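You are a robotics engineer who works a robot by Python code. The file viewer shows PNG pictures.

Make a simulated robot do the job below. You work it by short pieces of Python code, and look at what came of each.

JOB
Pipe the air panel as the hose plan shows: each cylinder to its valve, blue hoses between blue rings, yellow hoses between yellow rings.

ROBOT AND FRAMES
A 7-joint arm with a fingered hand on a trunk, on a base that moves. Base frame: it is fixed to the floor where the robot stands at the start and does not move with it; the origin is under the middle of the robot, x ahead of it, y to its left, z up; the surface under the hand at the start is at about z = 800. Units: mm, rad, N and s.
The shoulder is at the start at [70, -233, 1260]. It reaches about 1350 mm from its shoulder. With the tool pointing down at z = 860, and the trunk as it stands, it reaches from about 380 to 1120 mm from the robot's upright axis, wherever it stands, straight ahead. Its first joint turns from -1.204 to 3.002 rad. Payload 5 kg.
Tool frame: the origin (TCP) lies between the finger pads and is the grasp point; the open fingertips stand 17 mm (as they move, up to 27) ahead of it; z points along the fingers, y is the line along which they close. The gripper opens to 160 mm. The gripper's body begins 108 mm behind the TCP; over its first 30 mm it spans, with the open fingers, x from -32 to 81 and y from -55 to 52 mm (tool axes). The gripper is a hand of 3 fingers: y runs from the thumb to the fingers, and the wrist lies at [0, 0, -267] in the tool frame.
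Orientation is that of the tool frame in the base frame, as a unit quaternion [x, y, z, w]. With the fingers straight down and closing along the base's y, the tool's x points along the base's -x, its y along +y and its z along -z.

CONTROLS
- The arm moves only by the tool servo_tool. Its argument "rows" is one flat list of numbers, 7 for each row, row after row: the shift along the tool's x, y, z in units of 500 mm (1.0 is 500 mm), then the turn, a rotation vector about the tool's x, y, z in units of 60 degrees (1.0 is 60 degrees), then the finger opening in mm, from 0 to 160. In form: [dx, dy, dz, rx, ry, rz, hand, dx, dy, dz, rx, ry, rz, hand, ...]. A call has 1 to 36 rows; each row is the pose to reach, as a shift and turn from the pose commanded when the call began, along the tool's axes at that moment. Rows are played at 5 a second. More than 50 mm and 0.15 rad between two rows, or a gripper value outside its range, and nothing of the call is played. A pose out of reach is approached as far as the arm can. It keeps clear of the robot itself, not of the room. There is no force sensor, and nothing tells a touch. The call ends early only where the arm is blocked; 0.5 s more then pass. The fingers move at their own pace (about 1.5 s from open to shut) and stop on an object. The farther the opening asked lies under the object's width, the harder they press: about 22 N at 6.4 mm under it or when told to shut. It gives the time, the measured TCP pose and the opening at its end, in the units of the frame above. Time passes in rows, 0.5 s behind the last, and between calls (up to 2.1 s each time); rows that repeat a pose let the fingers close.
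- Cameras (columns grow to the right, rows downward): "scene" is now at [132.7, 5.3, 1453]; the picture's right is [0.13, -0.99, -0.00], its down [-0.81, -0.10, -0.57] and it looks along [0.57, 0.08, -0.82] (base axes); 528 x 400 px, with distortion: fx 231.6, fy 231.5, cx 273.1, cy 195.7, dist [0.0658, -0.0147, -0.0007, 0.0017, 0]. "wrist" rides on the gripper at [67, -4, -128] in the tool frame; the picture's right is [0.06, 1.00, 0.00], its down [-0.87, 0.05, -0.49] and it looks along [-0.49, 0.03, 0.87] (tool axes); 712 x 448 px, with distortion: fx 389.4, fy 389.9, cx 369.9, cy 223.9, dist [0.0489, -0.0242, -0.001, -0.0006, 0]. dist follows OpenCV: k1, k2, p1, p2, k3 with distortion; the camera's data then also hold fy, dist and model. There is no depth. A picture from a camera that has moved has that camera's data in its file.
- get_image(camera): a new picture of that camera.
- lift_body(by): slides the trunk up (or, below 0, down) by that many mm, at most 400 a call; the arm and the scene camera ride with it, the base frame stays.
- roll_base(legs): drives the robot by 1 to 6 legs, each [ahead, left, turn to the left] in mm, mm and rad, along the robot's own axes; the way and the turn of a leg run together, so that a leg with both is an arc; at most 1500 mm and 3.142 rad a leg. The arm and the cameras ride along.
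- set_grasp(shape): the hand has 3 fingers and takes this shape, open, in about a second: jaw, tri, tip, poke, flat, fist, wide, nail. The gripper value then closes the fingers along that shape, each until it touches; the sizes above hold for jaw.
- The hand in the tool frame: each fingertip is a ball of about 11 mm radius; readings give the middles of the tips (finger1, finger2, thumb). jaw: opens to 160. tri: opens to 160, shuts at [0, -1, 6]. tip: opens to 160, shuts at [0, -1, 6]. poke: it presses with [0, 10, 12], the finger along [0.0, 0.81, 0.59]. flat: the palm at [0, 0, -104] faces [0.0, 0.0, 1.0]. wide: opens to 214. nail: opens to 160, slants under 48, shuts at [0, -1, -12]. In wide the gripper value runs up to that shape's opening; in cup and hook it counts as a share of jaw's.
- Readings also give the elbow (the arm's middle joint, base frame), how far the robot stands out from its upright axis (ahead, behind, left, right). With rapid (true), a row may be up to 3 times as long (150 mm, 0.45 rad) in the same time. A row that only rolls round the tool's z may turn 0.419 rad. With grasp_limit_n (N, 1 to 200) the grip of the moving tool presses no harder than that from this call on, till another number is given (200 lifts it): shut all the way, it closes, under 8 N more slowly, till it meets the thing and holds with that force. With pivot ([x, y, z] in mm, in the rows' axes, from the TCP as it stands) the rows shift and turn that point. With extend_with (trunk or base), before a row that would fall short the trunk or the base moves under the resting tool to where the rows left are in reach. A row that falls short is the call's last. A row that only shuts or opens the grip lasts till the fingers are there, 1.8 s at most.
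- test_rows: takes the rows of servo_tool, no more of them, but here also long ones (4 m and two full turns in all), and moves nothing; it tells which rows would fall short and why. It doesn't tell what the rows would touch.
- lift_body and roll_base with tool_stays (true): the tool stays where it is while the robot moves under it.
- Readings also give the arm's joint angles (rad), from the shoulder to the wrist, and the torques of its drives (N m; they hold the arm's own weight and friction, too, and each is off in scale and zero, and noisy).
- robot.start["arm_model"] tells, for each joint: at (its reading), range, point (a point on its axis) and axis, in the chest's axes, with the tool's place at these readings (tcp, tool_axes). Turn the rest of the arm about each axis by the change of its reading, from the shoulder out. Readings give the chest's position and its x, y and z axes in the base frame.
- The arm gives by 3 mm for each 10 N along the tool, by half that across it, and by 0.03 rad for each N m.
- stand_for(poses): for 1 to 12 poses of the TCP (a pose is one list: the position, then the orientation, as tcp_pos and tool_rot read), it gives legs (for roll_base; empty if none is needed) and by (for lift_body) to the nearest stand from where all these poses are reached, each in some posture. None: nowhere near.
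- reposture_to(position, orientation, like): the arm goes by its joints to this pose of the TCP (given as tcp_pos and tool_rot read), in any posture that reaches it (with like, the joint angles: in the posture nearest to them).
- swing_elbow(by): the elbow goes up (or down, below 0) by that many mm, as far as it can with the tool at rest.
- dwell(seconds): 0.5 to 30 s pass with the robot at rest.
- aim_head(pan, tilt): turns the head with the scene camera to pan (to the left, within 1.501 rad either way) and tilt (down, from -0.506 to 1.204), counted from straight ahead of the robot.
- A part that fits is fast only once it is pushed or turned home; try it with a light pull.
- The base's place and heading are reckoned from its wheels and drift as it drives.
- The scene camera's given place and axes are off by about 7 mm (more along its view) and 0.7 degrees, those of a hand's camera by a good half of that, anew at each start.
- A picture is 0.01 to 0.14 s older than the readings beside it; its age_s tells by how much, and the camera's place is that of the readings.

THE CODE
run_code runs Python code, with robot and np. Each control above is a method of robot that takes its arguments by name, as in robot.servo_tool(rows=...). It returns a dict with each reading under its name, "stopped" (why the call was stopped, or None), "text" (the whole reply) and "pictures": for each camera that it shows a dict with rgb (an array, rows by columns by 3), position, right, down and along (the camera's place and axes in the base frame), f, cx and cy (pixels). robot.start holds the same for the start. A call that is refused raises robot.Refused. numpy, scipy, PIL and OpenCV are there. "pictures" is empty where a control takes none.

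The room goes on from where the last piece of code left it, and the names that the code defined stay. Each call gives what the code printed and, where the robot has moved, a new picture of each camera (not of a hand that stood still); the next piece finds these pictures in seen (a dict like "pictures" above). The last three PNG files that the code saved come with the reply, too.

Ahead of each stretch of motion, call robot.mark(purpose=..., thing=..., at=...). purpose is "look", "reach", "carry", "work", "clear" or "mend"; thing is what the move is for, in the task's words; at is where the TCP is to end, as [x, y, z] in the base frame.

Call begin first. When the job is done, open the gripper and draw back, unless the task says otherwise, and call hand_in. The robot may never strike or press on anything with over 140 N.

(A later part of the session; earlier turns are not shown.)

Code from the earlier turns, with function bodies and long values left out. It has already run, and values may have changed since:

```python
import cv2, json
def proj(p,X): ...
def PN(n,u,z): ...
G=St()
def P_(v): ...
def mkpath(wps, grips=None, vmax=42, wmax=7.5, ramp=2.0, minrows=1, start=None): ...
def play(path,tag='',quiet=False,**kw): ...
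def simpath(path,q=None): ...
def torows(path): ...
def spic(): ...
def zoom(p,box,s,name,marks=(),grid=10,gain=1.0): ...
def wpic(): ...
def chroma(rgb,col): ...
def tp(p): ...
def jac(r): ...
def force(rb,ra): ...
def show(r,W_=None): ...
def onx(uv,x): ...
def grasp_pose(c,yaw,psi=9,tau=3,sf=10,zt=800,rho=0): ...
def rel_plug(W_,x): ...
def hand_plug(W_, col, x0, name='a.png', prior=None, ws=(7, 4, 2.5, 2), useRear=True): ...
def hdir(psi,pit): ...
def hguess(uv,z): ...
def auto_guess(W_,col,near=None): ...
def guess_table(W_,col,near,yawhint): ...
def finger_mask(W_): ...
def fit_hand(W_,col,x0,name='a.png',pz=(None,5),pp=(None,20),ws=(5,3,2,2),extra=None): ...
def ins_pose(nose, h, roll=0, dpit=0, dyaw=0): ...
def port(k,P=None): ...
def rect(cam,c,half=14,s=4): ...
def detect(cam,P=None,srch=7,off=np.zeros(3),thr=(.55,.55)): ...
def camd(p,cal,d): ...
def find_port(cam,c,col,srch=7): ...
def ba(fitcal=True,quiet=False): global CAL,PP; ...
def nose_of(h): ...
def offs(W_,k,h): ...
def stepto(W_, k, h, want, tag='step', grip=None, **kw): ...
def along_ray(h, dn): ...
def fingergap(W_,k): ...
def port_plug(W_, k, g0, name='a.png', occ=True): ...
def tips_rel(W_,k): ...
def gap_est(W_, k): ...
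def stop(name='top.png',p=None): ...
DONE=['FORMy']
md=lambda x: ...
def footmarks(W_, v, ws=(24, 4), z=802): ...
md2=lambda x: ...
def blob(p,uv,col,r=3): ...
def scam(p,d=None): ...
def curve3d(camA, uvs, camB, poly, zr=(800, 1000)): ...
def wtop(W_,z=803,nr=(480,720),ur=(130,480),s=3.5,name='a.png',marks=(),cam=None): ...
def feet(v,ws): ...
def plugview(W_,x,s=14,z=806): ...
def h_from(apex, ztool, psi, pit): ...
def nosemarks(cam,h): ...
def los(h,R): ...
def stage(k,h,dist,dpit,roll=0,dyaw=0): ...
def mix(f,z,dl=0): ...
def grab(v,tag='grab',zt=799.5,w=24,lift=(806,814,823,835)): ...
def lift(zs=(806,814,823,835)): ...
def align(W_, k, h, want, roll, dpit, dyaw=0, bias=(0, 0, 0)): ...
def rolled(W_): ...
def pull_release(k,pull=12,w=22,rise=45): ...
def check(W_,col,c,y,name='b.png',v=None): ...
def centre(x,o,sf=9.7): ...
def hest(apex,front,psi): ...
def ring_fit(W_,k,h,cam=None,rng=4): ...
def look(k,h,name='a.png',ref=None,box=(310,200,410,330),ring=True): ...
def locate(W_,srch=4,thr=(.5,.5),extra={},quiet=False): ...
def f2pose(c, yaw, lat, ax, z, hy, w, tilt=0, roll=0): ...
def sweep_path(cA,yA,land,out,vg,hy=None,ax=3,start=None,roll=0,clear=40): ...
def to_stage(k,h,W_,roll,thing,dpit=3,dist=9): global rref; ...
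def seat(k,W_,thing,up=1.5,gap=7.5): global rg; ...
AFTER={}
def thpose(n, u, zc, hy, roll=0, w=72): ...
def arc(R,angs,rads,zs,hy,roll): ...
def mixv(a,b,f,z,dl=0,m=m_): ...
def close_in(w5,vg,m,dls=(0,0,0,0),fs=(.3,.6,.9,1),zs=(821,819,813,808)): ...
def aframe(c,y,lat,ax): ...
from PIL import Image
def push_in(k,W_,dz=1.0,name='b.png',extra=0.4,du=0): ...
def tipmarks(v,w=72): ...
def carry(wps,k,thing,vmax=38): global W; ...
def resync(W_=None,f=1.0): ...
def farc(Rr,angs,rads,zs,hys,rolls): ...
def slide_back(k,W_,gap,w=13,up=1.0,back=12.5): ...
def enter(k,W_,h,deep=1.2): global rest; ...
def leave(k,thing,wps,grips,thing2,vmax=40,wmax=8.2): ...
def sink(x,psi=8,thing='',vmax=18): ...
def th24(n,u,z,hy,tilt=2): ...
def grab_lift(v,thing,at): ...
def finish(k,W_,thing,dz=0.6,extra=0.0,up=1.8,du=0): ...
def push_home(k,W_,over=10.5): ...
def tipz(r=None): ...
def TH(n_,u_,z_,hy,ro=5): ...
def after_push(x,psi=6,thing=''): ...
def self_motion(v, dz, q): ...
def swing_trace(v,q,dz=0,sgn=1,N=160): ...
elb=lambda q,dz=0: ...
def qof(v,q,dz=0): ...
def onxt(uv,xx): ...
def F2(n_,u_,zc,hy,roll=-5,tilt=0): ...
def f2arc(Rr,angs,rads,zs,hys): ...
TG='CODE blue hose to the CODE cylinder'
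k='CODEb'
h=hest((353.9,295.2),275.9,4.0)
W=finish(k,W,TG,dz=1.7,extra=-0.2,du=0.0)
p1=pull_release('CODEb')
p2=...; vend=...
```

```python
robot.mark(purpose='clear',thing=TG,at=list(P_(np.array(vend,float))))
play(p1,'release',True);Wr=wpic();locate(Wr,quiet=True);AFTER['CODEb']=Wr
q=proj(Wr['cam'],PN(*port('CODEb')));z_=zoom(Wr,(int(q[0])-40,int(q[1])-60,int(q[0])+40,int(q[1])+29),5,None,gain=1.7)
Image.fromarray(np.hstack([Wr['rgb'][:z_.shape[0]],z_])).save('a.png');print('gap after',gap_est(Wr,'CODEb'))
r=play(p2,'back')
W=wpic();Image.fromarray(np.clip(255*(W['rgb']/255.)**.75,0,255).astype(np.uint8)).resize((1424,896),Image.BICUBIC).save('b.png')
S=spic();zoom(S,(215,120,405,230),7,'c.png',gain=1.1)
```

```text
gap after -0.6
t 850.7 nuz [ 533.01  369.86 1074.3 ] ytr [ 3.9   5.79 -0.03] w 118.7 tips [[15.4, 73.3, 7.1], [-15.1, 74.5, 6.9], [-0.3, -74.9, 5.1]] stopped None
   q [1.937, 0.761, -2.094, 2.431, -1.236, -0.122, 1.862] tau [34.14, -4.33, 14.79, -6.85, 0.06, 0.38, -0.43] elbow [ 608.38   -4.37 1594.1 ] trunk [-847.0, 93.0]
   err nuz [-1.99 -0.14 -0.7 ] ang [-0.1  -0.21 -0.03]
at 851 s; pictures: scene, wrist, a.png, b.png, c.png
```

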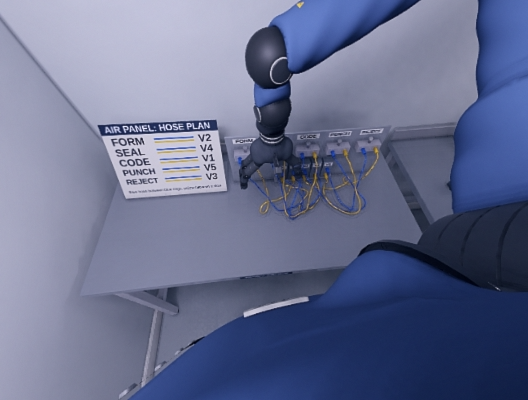

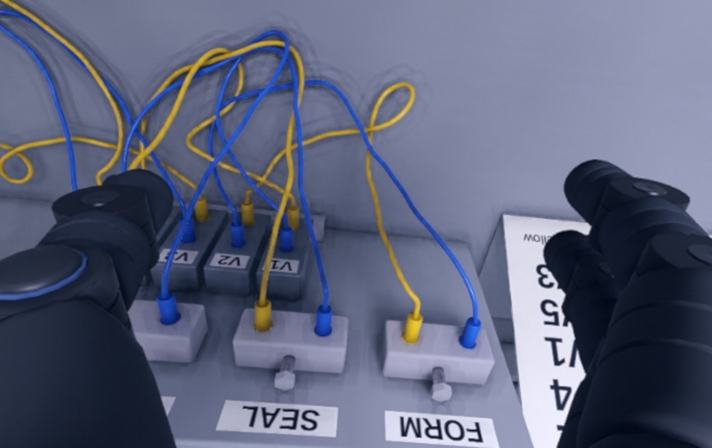

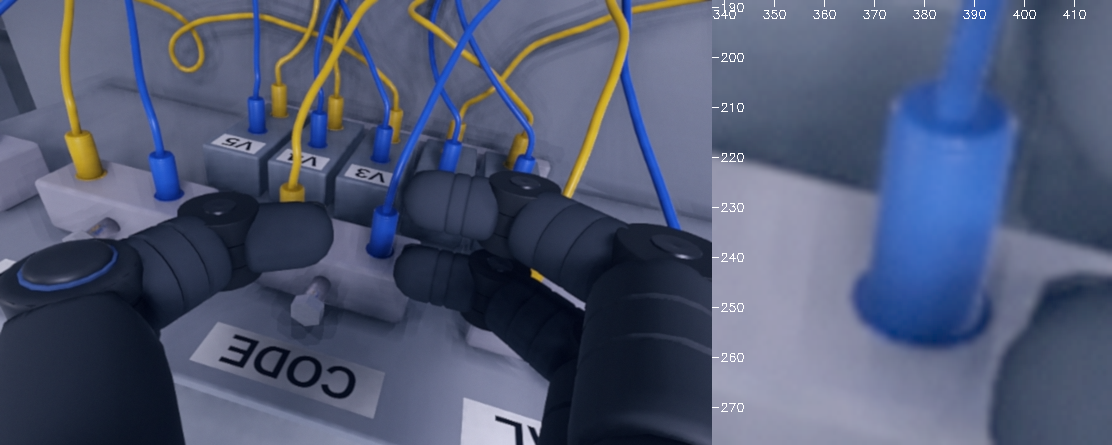

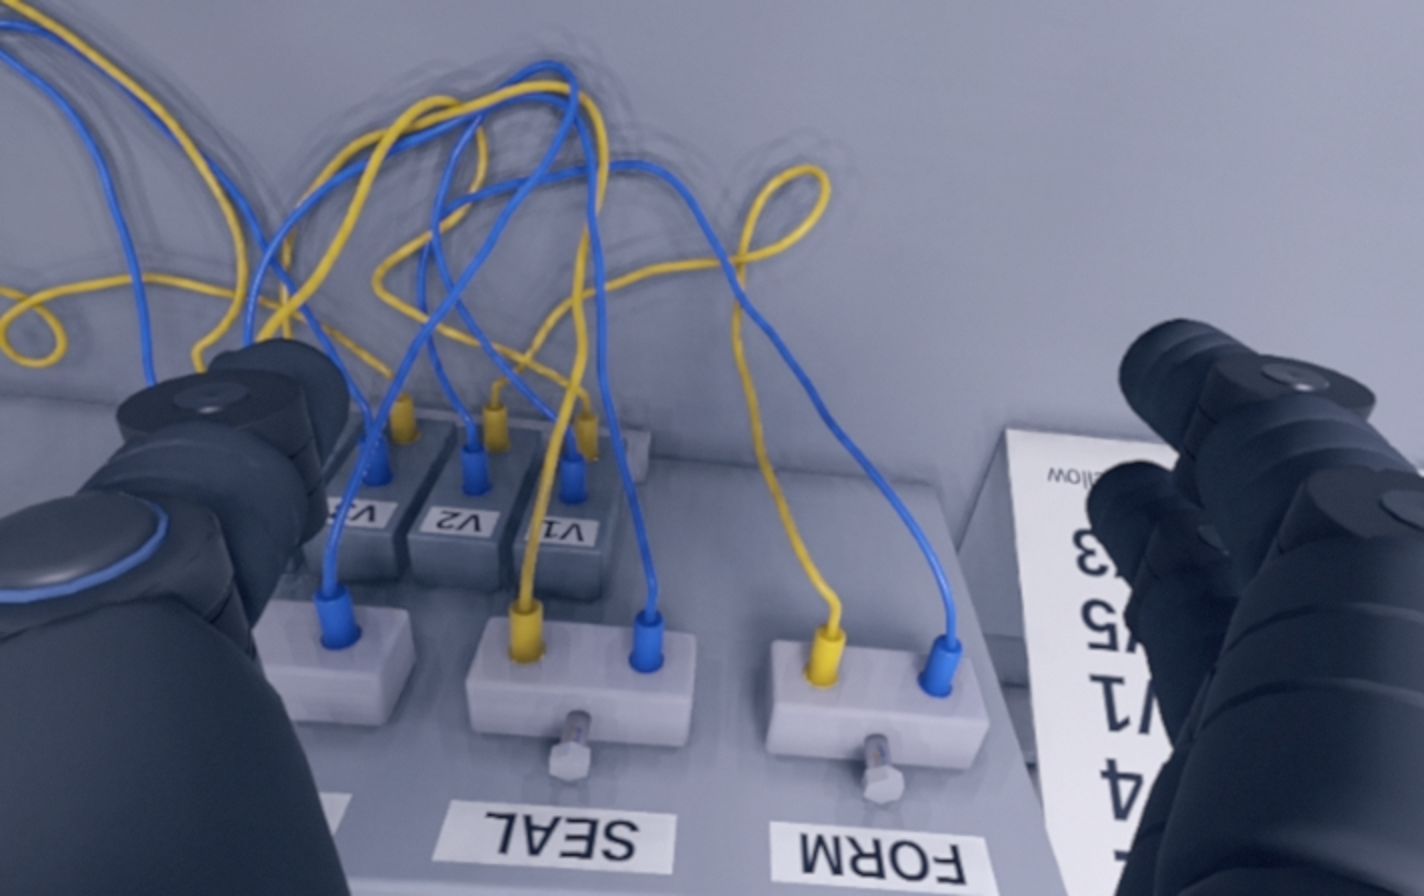

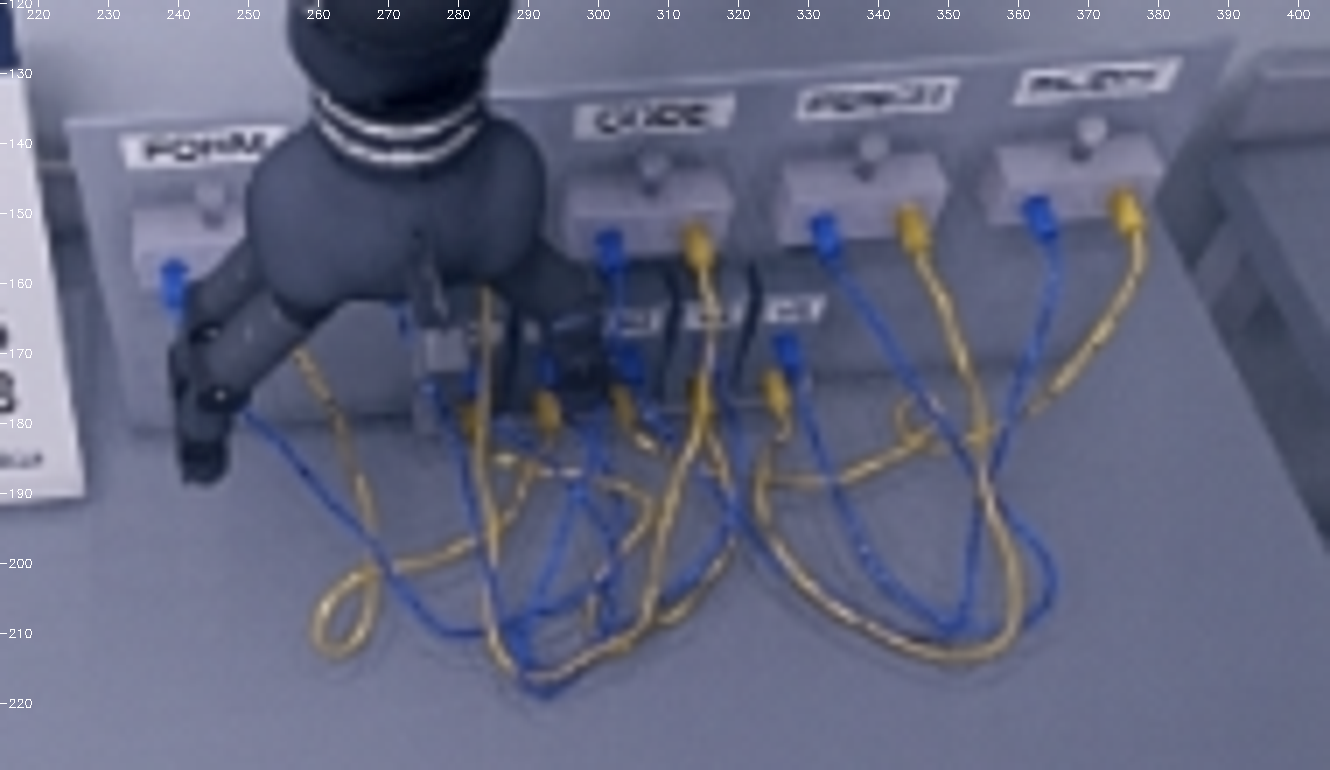

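```python
W=wpic();locate(W,quiet=True)
src={'FORMb':W,'FORMy':W,'SEALb':W,'SEALy':W,'CODEb':AFTER['CODEb'],'CODEy':AFTER['CODEy'],'PUNCHb':AFTER['CODEb'],'PUNCHy':AFTER['CODEb'],'REJECTb':AFTER['PUNCHb'],'REJECTy':AFTER['PUNCHb'],
 'V1b':W,'V1y':AFTER['PUNCHb'],'V2b':W,'V2y':W,'V3b':AFTER['CODEb'],'V3y':AFTER['CODEb'],'V4b':AFTER['CODEb'],'V4y':AFTER['CODEb'],'V5b':AFTER['CODEb'],'V5y':AFTER['CODEb']}
tiles=[]
for k_,P in src.items():
    cam=P['cam'];X=PN(*port(k_));q=proj(cam,X);dep=(X-cam['position'])@cam['along'];R_=int(max(14,26*390/dep))
    im=np.pad(P['rgb'],((120,120),(120,120),(0,0)))[int(q[1])+120-int(1.3*R_):int(q[1])+120+int(.7*R_),int(q[0])+120-R_:int(q[0])+120+R_]
    im=np.ascontiguousarray(np.array(Image.fromarray(np.clip(255*(im/255.)**.7,0,255).astype(np.uint8)).resize((270,270),Image.BICUBIC)))
    cv2.putText(im,k_,(4,20),0,.6,(255,255,255),2);tiles.append(im)
Image.fromarray(np.vstack([np.hstack(tiles[i:i+5]) for i in range(0,20,5)])).save('a.png')
print(len(DONE),DONE,G.r['gripper_width'])
S=spic();zoom(S,(90,112,235,205),8,'b.png')
```

```text
20 ['FORMy', 'V2y', 'V1y', 'V3y', 'REJECTy', 'V2b', 'FORMb', 'V1b', 'V4y', 'SEALy', 'V3b', 'REJECTb', 'V5y', 'V4b', 'SEALb', 'V5b', 'PUNCHb', 'PUNCHy', 'CODEy', 'CODEb'] 118.7
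at 851 s; pictures: a.png, b.png
```

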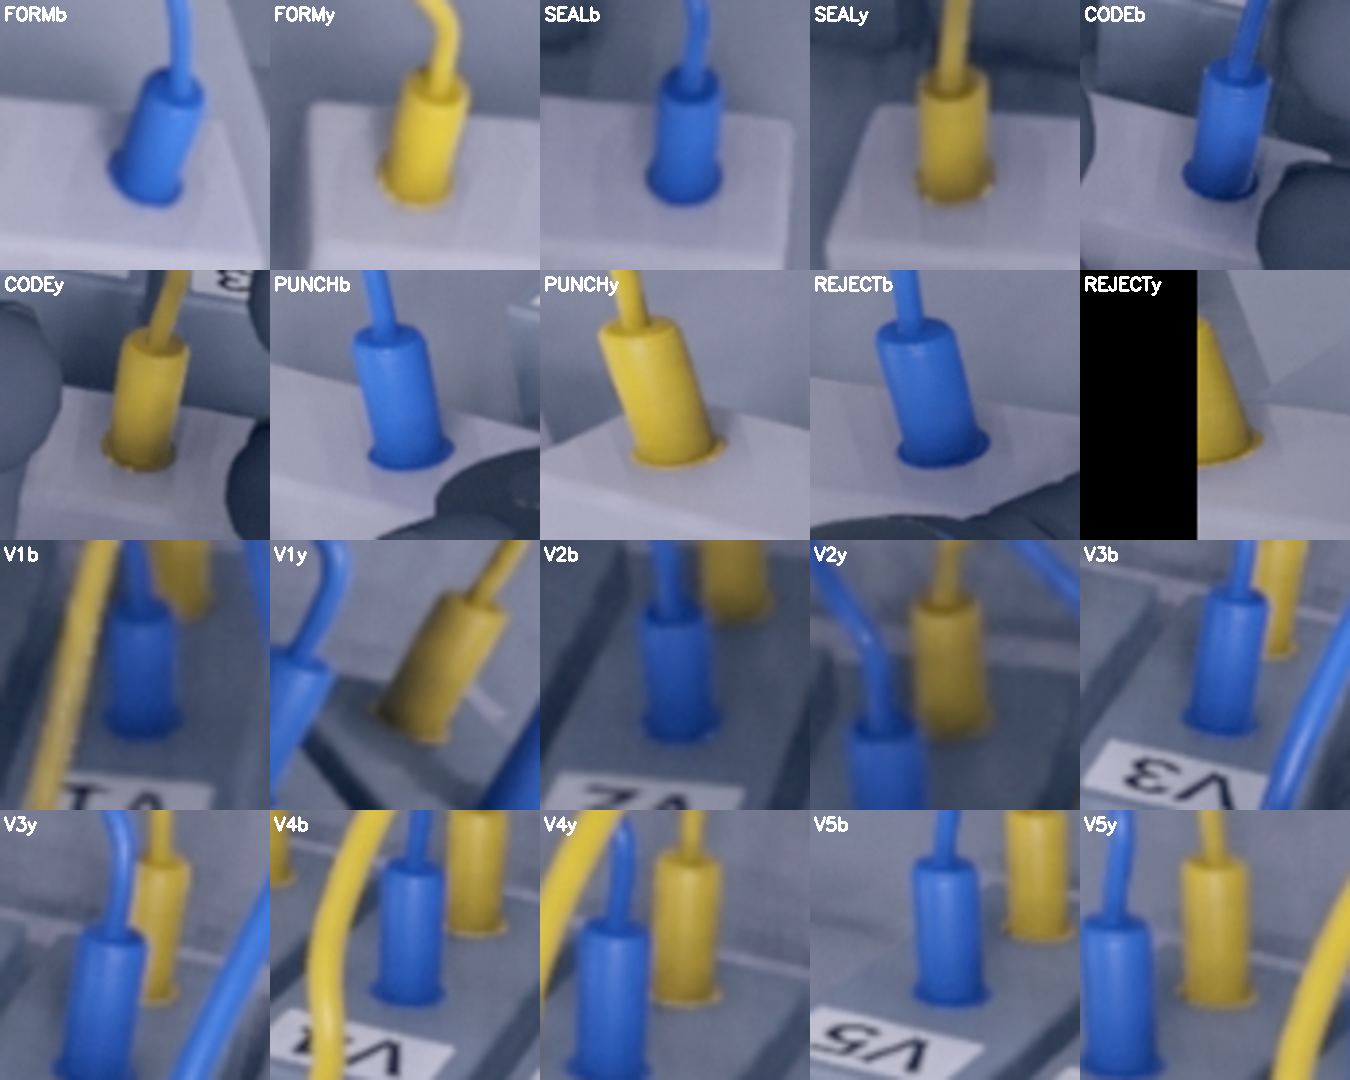

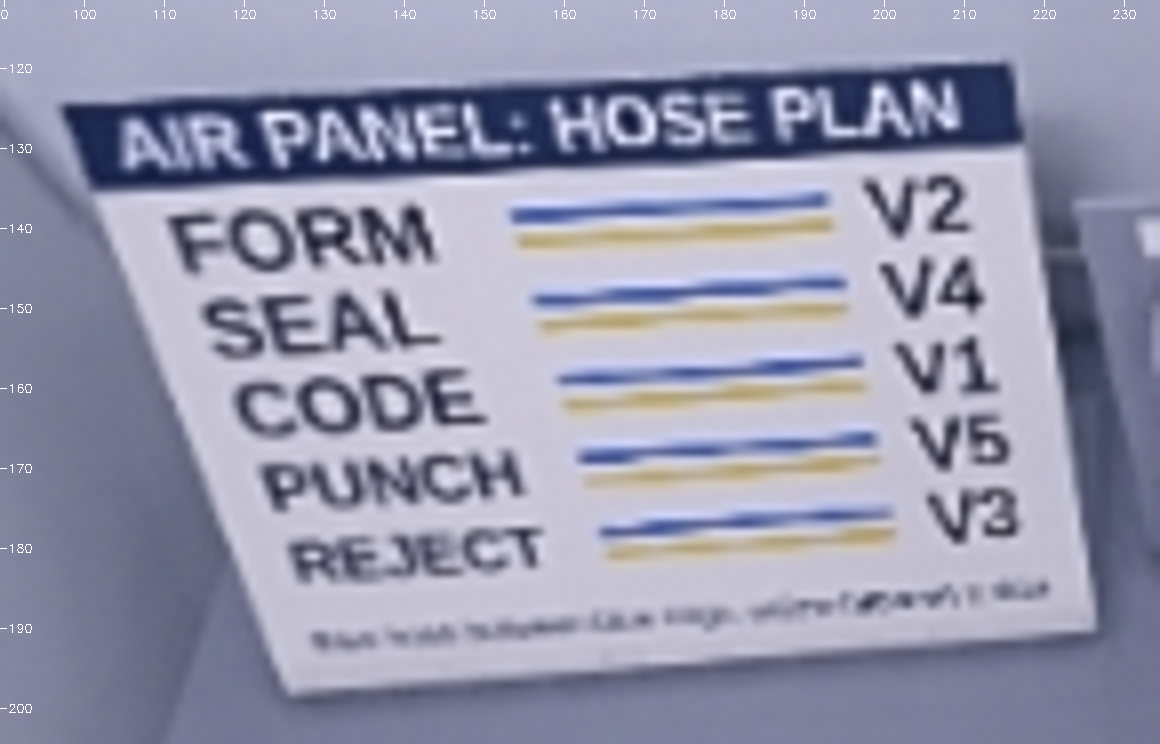

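Request:
hand_in()

```text
Handed in.
```

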